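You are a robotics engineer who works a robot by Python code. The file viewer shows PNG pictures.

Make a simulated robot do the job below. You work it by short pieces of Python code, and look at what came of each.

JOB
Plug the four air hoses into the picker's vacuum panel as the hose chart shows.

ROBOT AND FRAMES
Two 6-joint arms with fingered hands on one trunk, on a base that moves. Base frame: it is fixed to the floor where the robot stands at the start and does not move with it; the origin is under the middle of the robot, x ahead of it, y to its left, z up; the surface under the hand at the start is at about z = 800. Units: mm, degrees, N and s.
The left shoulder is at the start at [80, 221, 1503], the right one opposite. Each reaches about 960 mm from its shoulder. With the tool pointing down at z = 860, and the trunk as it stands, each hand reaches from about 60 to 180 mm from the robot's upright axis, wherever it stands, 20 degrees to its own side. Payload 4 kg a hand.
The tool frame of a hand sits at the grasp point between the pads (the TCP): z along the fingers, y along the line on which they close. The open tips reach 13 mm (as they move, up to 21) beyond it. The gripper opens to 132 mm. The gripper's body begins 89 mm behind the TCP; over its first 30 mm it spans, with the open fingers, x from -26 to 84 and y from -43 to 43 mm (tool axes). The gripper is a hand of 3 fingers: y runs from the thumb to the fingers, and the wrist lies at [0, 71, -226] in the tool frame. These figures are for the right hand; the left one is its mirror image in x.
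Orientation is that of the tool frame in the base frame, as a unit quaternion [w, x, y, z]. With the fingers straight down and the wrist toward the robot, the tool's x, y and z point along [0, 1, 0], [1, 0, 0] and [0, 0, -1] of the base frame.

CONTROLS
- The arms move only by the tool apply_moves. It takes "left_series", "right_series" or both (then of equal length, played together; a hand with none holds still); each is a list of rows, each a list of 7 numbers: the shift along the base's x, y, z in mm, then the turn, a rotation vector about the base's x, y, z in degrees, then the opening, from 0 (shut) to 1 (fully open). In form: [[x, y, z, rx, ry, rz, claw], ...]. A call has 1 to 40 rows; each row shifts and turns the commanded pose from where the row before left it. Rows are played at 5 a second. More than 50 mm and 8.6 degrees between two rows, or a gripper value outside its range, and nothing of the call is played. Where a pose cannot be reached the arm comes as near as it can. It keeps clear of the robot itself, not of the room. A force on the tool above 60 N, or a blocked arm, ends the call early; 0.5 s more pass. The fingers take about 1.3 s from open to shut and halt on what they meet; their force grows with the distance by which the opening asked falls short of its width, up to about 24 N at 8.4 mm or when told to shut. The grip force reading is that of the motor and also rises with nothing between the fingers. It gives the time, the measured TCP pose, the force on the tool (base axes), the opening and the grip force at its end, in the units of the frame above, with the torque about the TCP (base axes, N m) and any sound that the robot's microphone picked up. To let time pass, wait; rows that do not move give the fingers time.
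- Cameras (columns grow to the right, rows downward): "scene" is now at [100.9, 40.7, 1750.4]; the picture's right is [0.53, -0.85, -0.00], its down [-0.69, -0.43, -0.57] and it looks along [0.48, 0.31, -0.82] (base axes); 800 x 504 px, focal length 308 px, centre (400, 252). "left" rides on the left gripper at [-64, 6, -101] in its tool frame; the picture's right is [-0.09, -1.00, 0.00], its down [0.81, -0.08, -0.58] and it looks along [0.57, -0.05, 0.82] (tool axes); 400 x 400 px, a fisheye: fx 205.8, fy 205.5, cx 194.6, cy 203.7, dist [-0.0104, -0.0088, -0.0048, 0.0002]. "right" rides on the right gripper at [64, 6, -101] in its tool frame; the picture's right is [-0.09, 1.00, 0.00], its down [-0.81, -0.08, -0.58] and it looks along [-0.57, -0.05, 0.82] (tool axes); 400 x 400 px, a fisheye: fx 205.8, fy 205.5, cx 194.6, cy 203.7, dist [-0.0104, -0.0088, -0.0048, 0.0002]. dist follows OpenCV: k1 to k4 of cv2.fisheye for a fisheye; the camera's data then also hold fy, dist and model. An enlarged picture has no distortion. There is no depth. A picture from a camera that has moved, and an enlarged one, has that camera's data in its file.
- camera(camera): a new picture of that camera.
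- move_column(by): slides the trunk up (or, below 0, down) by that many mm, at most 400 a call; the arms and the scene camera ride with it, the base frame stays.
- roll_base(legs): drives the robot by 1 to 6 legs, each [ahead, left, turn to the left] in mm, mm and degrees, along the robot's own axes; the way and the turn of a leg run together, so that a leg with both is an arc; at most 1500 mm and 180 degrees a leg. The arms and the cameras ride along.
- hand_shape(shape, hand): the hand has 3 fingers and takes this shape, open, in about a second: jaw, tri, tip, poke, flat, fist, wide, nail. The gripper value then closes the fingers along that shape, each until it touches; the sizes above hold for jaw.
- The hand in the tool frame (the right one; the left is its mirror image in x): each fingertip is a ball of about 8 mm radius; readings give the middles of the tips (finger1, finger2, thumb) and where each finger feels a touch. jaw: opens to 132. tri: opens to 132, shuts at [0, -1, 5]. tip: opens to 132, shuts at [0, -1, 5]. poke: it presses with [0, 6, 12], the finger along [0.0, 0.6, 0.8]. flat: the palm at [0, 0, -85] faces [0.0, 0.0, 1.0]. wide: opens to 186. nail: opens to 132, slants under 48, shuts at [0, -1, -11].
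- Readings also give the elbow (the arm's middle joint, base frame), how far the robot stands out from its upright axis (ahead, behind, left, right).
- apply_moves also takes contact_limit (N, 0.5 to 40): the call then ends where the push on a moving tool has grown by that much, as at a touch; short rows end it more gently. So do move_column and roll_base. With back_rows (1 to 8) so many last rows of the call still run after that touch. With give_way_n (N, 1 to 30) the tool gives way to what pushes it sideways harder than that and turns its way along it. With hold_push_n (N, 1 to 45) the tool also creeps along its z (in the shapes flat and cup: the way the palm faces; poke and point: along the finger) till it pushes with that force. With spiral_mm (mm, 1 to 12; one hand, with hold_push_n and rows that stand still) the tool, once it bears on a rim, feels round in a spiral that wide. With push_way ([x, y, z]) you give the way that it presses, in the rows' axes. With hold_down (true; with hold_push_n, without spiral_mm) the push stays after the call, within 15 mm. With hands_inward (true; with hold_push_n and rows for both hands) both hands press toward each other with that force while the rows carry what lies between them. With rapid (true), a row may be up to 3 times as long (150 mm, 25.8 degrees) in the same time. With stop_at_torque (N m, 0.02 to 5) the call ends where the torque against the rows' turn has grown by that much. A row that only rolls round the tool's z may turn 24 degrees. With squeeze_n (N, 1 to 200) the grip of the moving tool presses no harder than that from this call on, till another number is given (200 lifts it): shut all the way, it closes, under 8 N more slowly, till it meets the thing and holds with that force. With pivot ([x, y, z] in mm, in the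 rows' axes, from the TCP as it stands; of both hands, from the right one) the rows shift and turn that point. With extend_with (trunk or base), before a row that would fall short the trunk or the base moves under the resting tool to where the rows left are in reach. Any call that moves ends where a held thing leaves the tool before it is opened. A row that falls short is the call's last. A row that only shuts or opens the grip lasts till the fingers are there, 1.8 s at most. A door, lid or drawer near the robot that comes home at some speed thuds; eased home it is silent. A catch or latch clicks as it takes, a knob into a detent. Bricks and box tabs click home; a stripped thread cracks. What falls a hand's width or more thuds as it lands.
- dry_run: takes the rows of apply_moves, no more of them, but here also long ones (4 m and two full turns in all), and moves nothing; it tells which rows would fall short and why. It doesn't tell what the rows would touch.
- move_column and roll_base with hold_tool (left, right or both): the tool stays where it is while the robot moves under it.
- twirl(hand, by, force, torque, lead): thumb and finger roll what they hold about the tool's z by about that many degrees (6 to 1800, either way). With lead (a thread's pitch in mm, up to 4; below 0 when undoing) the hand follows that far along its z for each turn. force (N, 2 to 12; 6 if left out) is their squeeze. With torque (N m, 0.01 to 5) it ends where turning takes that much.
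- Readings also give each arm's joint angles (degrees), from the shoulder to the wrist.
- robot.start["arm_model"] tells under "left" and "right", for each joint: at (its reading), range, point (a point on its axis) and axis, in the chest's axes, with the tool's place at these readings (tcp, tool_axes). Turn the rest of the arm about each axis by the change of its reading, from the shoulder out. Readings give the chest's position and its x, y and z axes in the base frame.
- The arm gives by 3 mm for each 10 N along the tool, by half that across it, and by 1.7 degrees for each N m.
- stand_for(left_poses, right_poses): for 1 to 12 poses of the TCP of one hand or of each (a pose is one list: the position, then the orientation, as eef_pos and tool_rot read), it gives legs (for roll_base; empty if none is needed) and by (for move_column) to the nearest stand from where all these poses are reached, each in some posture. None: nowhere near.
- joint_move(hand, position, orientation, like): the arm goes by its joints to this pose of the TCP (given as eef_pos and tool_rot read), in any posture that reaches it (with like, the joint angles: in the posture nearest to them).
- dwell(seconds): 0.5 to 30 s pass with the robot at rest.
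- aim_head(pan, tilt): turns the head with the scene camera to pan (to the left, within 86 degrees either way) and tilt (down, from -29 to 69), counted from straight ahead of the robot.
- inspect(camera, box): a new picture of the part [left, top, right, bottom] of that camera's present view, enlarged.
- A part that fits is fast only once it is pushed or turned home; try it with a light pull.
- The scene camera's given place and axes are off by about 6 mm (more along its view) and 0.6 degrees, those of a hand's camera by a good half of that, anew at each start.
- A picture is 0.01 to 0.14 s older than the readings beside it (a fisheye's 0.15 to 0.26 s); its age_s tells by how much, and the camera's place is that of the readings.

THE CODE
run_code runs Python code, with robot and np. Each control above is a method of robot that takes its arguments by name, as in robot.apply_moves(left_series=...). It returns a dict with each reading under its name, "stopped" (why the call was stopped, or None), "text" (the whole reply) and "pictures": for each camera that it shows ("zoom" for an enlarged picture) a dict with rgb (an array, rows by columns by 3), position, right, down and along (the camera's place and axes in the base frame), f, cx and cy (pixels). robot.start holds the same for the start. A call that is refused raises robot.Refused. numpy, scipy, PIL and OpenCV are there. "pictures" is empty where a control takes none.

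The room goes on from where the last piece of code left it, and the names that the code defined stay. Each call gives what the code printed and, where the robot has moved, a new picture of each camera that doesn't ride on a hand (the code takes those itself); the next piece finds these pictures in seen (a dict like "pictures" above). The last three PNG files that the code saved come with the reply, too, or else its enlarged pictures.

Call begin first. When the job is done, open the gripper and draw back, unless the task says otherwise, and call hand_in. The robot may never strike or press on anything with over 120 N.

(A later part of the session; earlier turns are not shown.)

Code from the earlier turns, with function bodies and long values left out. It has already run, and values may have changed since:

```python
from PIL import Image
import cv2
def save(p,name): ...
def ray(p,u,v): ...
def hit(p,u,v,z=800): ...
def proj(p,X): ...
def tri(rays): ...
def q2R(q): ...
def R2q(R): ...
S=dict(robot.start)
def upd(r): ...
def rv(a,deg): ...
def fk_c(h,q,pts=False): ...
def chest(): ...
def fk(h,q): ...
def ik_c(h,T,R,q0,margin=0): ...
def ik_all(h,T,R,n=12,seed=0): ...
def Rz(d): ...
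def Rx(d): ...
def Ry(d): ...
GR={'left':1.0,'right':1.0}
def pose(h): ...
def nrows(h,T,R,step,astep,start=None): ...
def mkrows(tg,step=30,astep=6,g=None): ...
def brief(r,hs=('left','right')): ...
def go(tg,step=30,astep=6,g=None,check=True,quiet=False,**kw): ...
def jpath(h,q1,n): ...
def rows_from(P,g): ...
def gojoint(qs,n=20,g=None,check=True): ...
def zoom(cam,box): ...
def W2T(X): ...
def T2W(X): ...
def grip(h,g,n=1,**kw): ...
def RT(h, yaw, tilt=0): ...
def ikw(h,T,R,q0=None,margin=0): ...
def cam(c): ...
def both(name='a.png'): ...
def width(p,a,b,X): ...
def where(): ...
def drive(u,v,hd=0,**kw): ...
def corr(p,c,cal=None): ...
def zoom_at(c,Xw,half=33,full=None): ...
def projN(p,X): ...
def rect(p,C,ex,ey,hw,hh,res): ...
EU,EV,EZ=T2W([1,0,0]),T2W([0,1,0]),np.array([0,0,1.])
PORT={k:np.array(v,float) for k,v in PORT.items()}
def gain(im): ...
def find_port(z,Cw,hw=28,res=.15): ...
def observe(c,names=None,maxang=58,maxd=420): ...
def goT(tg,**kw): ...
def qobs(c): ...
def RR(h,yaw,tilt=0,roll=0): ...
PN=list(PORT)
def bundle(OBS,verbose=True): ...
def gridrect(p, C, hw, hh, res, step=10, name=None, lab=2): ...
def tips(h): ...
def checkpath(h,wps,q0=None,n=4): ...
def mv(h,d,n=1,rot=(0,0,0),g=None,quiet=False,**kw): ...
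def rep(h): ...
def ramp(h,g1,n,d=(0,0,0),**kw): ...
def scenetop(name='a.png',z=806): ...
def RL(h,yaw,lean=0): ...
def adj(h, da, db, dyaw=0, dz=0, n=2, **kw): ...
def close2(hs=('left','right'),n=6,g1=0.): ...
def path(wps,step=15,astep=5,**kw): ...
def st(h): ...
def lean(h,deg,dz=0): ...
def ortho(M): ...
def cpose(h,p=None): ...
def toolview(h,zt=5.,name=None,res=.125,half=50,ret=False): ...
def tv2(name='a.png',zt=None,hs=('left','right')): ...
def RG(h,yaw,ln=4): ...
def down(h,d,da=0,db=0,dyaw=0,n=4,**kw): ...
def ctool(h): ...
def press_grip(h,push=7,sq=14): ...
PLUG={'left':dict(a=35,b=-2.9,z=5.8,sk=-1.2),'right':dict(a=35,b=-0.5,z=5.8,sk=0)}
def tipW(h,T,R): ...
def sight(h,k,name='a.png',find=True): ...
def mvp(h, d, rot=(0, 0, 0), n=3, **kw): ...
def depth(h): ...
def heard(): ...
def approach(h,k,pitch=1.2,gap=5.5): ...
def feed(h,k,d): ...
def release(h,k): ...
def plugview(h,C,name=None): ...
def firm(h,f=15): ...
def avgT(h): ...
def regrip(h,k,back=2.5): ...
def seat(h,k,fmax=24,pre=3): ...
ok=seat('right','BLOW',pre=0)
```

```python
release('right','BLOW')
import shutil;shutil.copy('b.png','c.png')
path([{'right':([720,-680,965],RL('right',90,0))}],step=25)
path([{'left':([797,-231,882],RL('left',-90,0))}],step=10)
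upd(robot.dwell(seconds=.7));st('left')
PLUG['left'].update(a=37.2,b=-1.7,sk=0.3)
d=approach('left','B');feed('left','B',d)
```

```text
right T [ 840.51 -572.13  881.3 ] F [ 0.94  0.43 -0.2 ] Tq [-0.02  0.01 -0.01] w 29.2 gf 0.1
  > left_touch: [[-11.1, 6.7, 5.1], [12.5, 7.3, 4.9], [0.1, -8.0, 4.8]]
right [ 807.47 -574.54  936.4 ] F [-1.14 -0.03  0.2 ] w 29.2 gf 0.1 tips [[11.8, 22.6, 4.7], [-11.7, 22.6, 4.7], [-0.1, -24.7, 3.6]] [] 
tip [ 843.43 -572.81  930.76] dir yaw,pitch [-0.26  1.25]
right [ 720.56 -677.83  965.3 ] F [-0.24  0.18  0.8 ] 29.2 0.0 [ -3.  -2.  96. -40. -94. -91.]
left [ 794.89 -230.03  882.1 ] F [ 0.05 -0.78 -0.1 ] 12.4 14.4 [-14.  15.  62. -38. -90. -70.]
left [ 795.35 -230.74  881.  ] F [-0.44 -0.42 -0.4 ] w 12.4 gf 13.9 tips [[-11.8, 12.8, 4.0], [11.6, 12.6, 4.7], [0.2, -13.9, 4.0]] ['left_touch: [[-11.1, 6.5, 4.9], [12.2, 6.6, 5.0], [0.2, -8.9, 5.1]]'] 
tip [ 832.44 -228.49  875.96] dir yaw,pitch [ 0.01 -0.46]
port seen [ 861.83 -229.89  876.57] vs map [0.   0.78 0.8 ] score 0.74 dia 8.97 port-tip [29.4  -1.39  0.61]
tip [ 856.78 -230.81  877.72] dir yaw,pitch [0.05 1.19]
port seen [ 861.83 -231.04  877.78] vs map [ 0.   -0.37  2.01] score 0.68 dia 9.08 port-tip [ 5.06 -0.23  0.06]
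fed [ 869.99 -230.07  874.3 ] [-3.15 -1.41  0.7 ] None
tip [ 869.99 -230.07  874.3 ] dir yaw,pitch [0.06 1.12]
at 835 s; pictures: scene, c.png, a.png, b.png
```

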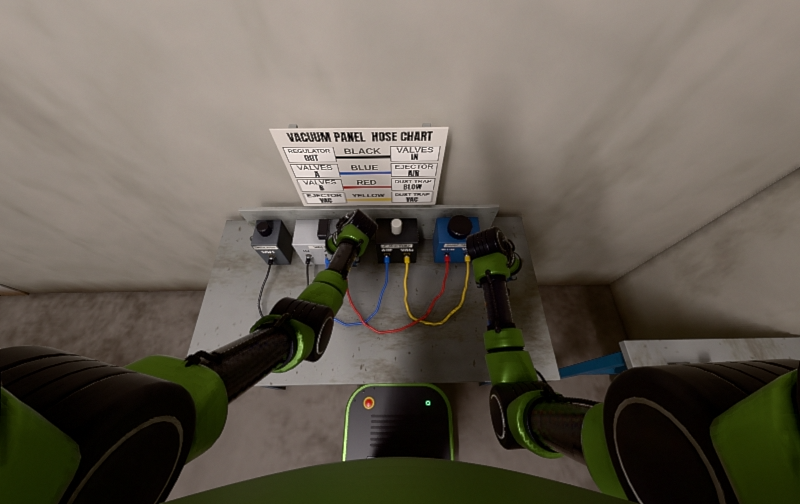

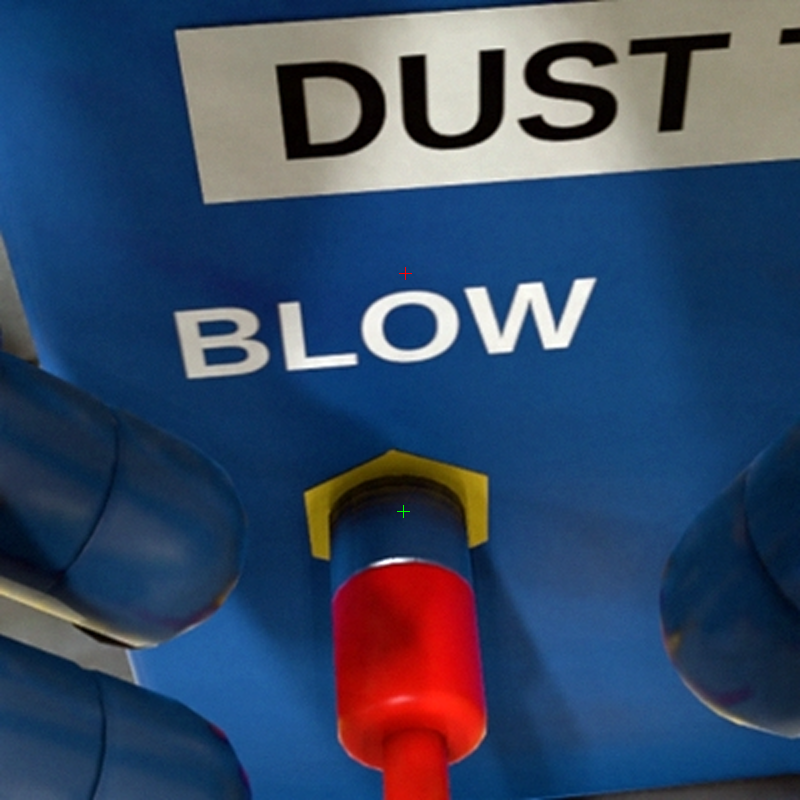

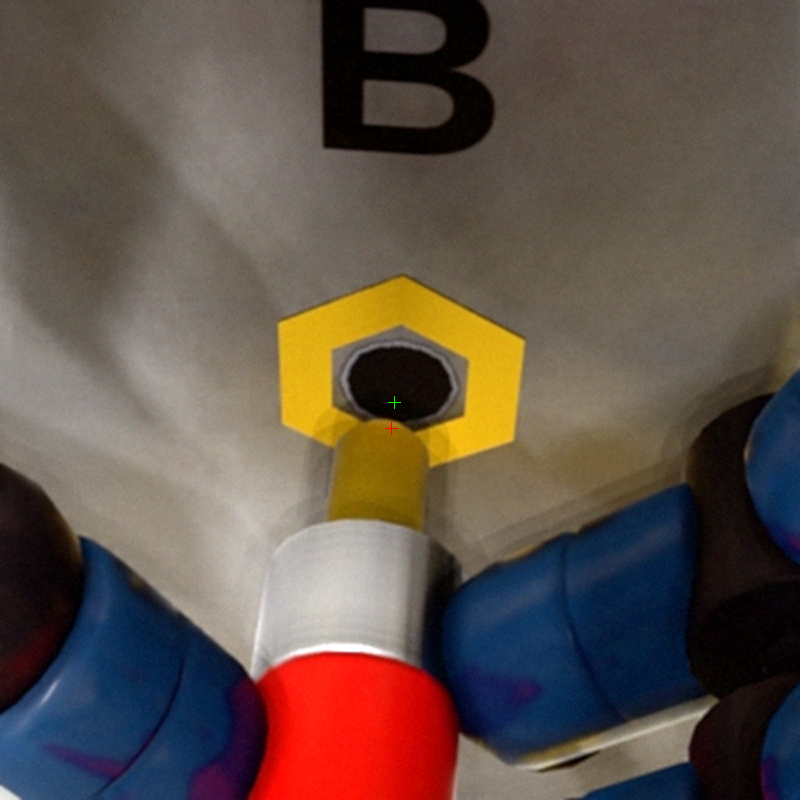

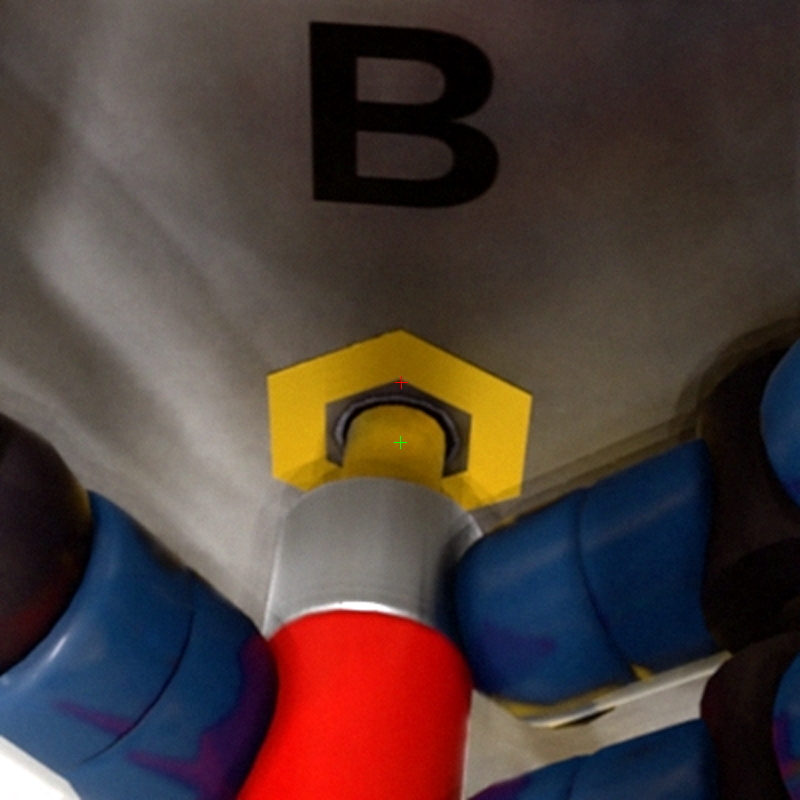

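```python
ok=seat('left','B');print(ok)
if ok: Image.fromarray(firm('left',15)).save('c.png')
```

```text
0 [ 873.87 -231.26  876.76] [-3.73 -0.35  0.14] [0.02 0.04 0.03] [] 
1 [ 874.16 -230.52  876.37] [-5.84 -1.04  0.55] [-0.03  0.05 -0.04] [] 
2 [ 874.33 -230.64  875.76] [-6.73 -0.58  0.54] [-0.02  0.05  0.  ] [] 
3 [ 876.27 -232.15  875.11] [-9.4  -0.52  1.53] [ 0.01  0.02 -0.02] [] 
4 [ 876.72 -232.2   875.38] [-10.2   -0.36   0.97] [-0.02  0.03 -0.01] [] 
5 [ 876.86 -231.18  876.31] [-11.53  -0.41   0.7 ] [-0.    0.06  0.02] [] 
6 [ 878.61 -232.34  876.06] [-10.63  -0.07   0.24] [ 0.05  0.03 -0.03] ['heard: snap'] 
pull [ 877.87 -230.92  876.02] [-1.38  0.15 -0.4 ] []
pull [ 877.87 -230.94  876.01] [-0.   0.5  0.1] []
pull [ 877.69 -230.99  876.11] [ 2.25  0.7  -0.1 ] []
pull [ 877.56 -231.68  877.79] [ 3.95  1.32 -1.6 ] []
pull [ 877.4  -231.73  878.02] [ 6.89  0.77 -1.3 ] []
True
firm [-16.16  -0.54   3.4 ] [-0.05 -0.11 -0.13]
[-2.68 -0.27 -1.8 ]
at 859 s; pictures: scene, a.png, c.png
```

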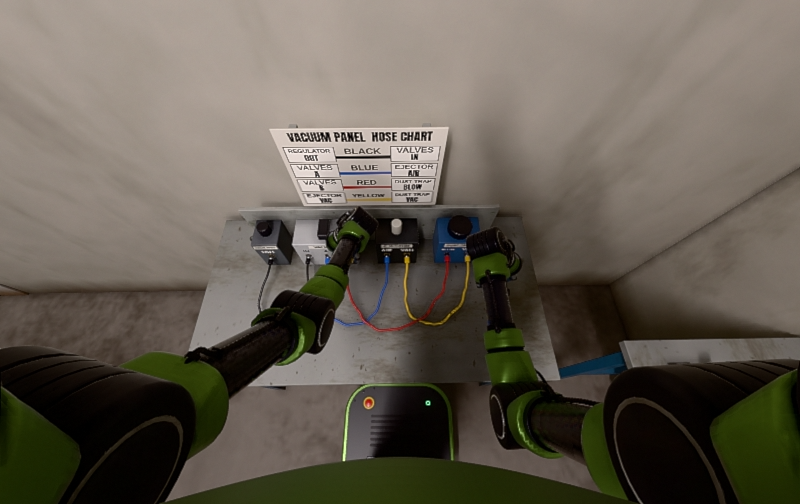

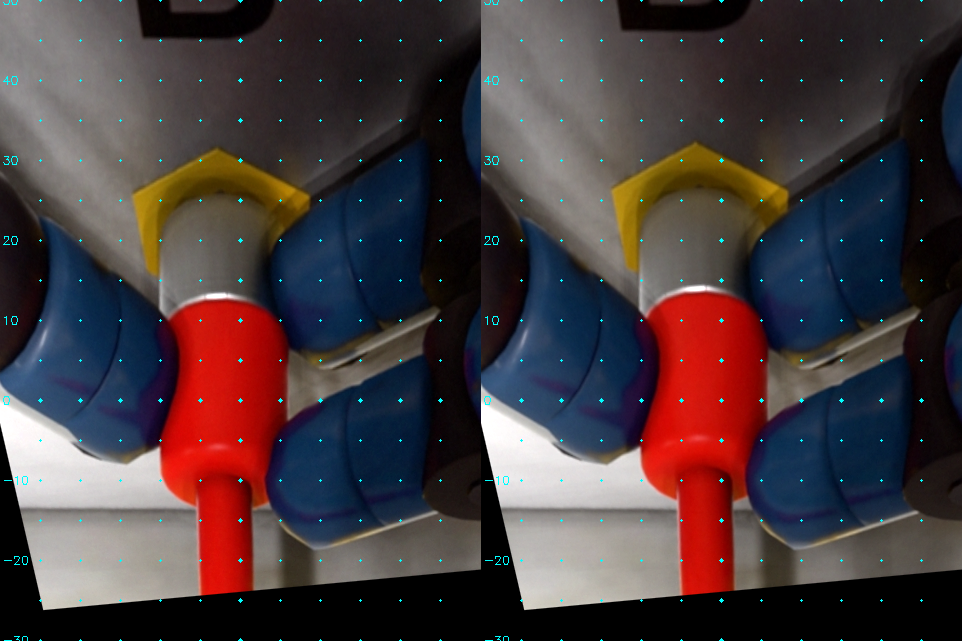

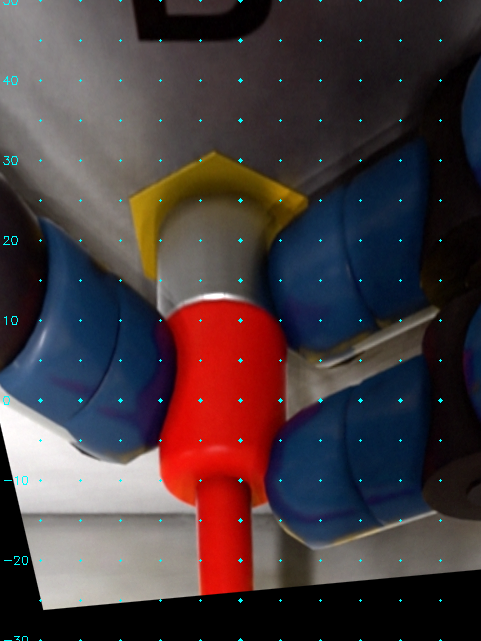

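```python
release('left','B')
tiles={}
def tile(h,k):
    X=T2W(PORT[k])-EU*8;z=corr(zoom_at(h,X,34),h);tiles[k]=gain(z['rgb'])[::-1,::-1].copy();cv2.putText(tiles[k],k,(5,390),0,.7,(0,255,255),2)
GR['left']=GR['right']=0.9
for (vl,kl),(vr,kr) in(((-198,('A','B')),(-606,('BLOW','DVAC'))),((-38,('OUT','IN')),(-401,('AIR','EVAC')))):
    path([{'left':([800,vl,965],RL('left',-90,0)),'right':([800,vr,965],RL('right',90,0))}],step=20);upd(robot.dwell(seconds=.7))
    for k in kl: tile('left',k)
    for k in kr: tile('right',k)
Image.fromarray(np.vstack([np.hstack([tiles[k] for k in PN[:4]]),np.hstack([tiles[k] for k in PN[4:]])])).save('a.png')
```

```text
left T [ 842.44 -232.69  881.8 ] F [-0.77 -0.55  0.4 ] Tq [-0.03 -0.   -0.04] w 30.3 gf 0.0
  > left_touch: [-, [18.6, 29.7, 1.5], -]
left [ 807.01 -232.6   935.3 ] F [-0.5  0.5 -0.2] w 29.4 gf 0.0 tips [[-11.9, 22.1, 4.8], [12.4, 21.1, 5.2], [0.5, -22.5, 3.6]] [] 
tip [ 843.59 -229.97  929.69] dir yaw,pitch [0.03 1.18]
left [ 800.67 -195.81  965.  ] F [ 0.24 -0.18  0.5 ] 119.4 0.0 [-10.  11.  81. -40. -98. -82.]
right [ 801.04 -604.92  964.7 ] F [-0.28 -0.04  0.2 ] 118.9 0.0 [-12.  12.  80. -40. -98. -83.]
left [800.11 -37.44 965.3 ] F [0.  0.  0.5] 119.4 0.1 [ 10.  11.  82. -39. -86. -99.]
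right [ 799.25 -401.11  963.1 ] F [0.86 0.49 0.6 ] 118.9 0.1 [ -34.   26.   59.  -34. -106.  -60.]
at 870 s; pictures: scene, b.png, a.png
```

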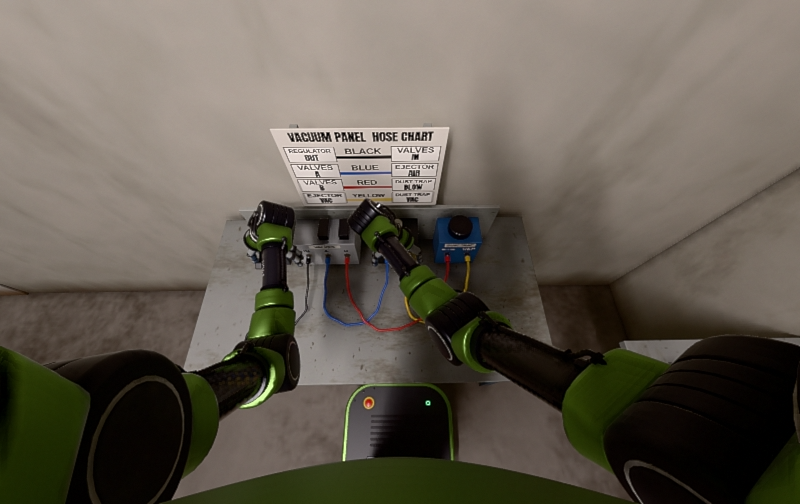

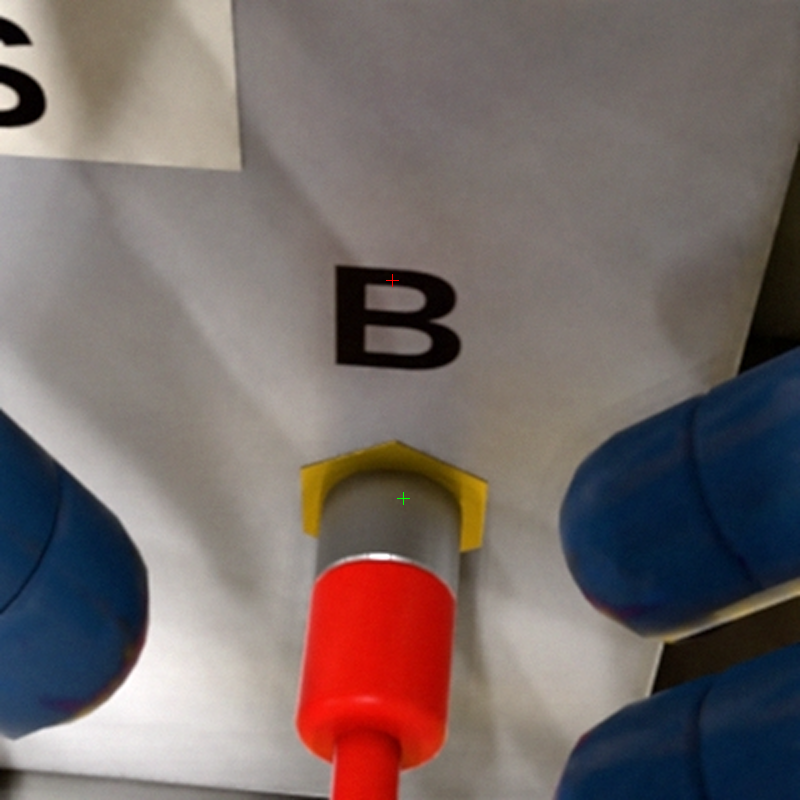

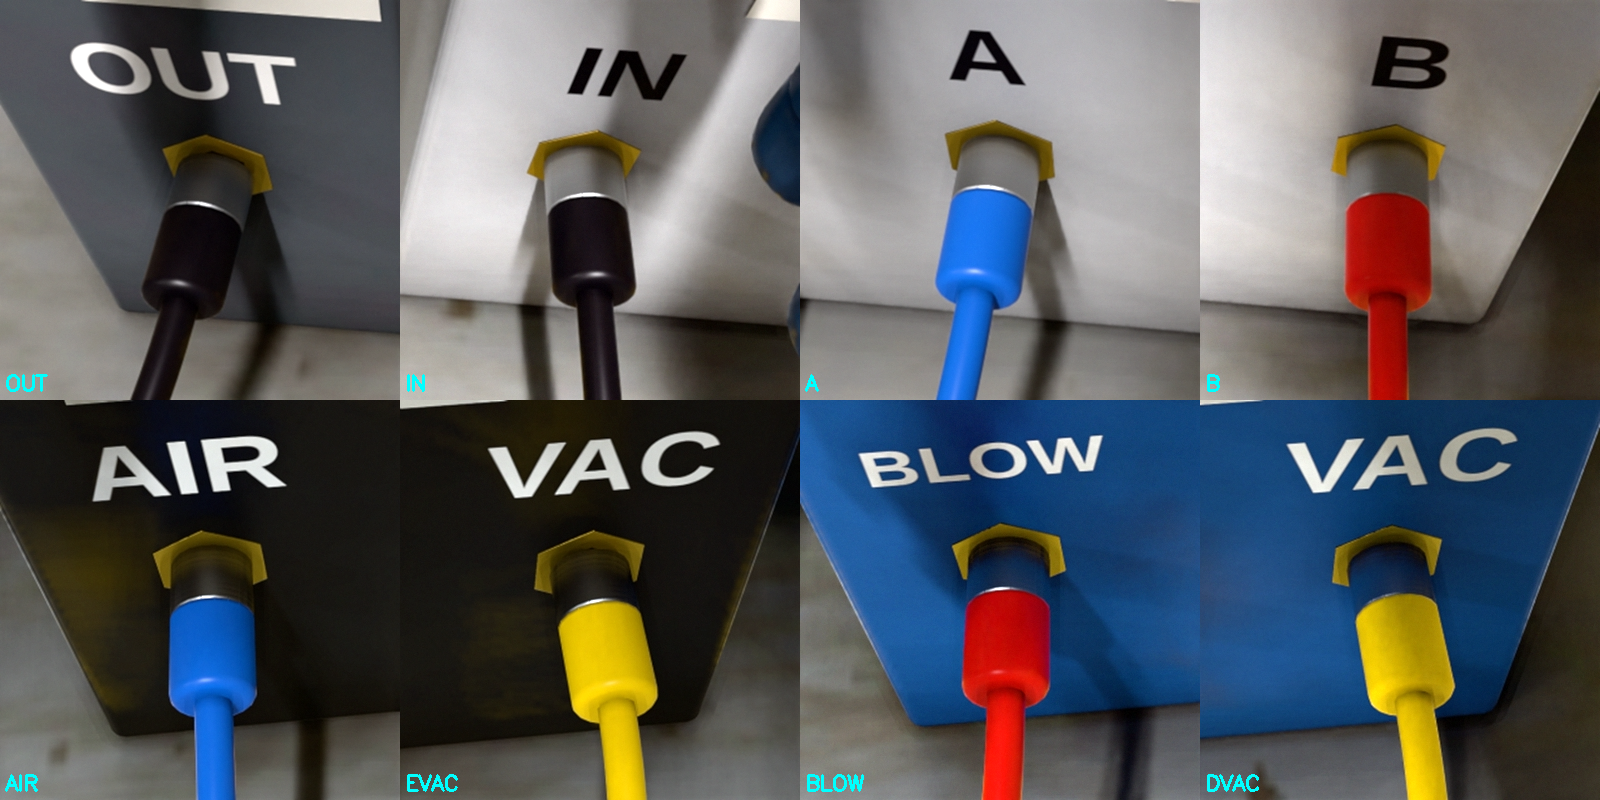

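```python
GR['left']=GR['right']=1.0
path([{'left':([690,-40,1000],RL('left',-85,6)),'right':([690,-760,1000],RL('right',85,6))}],step=25)
drive(0,-330)
upd(robot.aim_head(pan=0,tilt=50));upd(robot.dwell(seconds=3));print(heard(),S['left_grip_width'],S['right_grip_width'])
full=cam('scene');c=np.array([proj(full,T2W(p)) for p in([965,120,1290],[965,-720,1290],[560,120,800],[560,-720,800])])
save(zoom('scene',[c[:,0].min(),c[:,1].min()-5,c[:,0].max(),c[:,1].max()]),'a.png')
```

```text
left [ 690.22  -40.6  1000.3 ] F [-0.7  -0.11  0.3 ] 132.0 0.0 [ 13.  -9. 109. -39. -89. -98.]
right [ 692.03 -762.09 1002.  ] F [0.14 0.02 0.2 ] 131.8 0.1 [ 11.  -7. 108. -38. -89. -99.]
robot (array([   0.09, -326.4 ]), -1.2999999999999972) None [ 422.86   28.37 1000.1 ] [ 420.76 -693.23  999.1 ]
[] 132.0 131.8
at 881 s; pictures: scene, a.png
```

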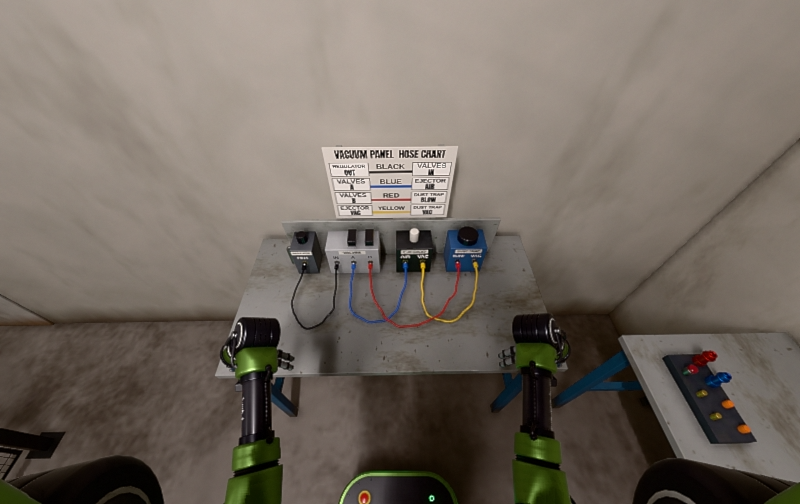

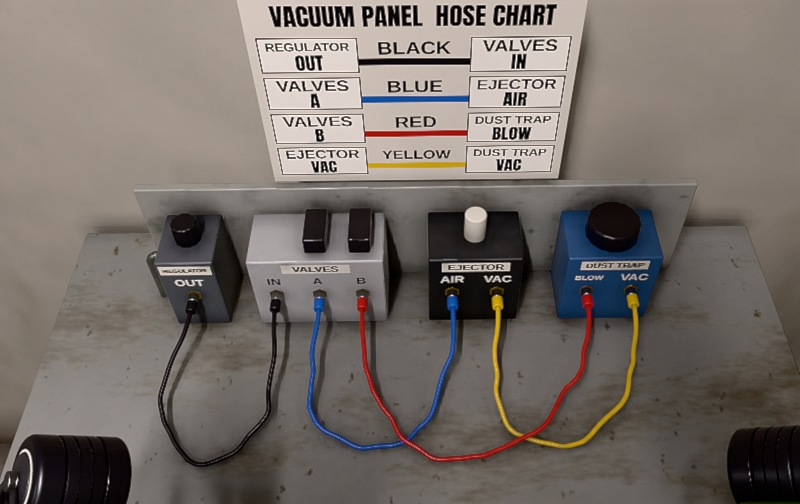

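Request:
hand_in()

```text
Handed in.
```

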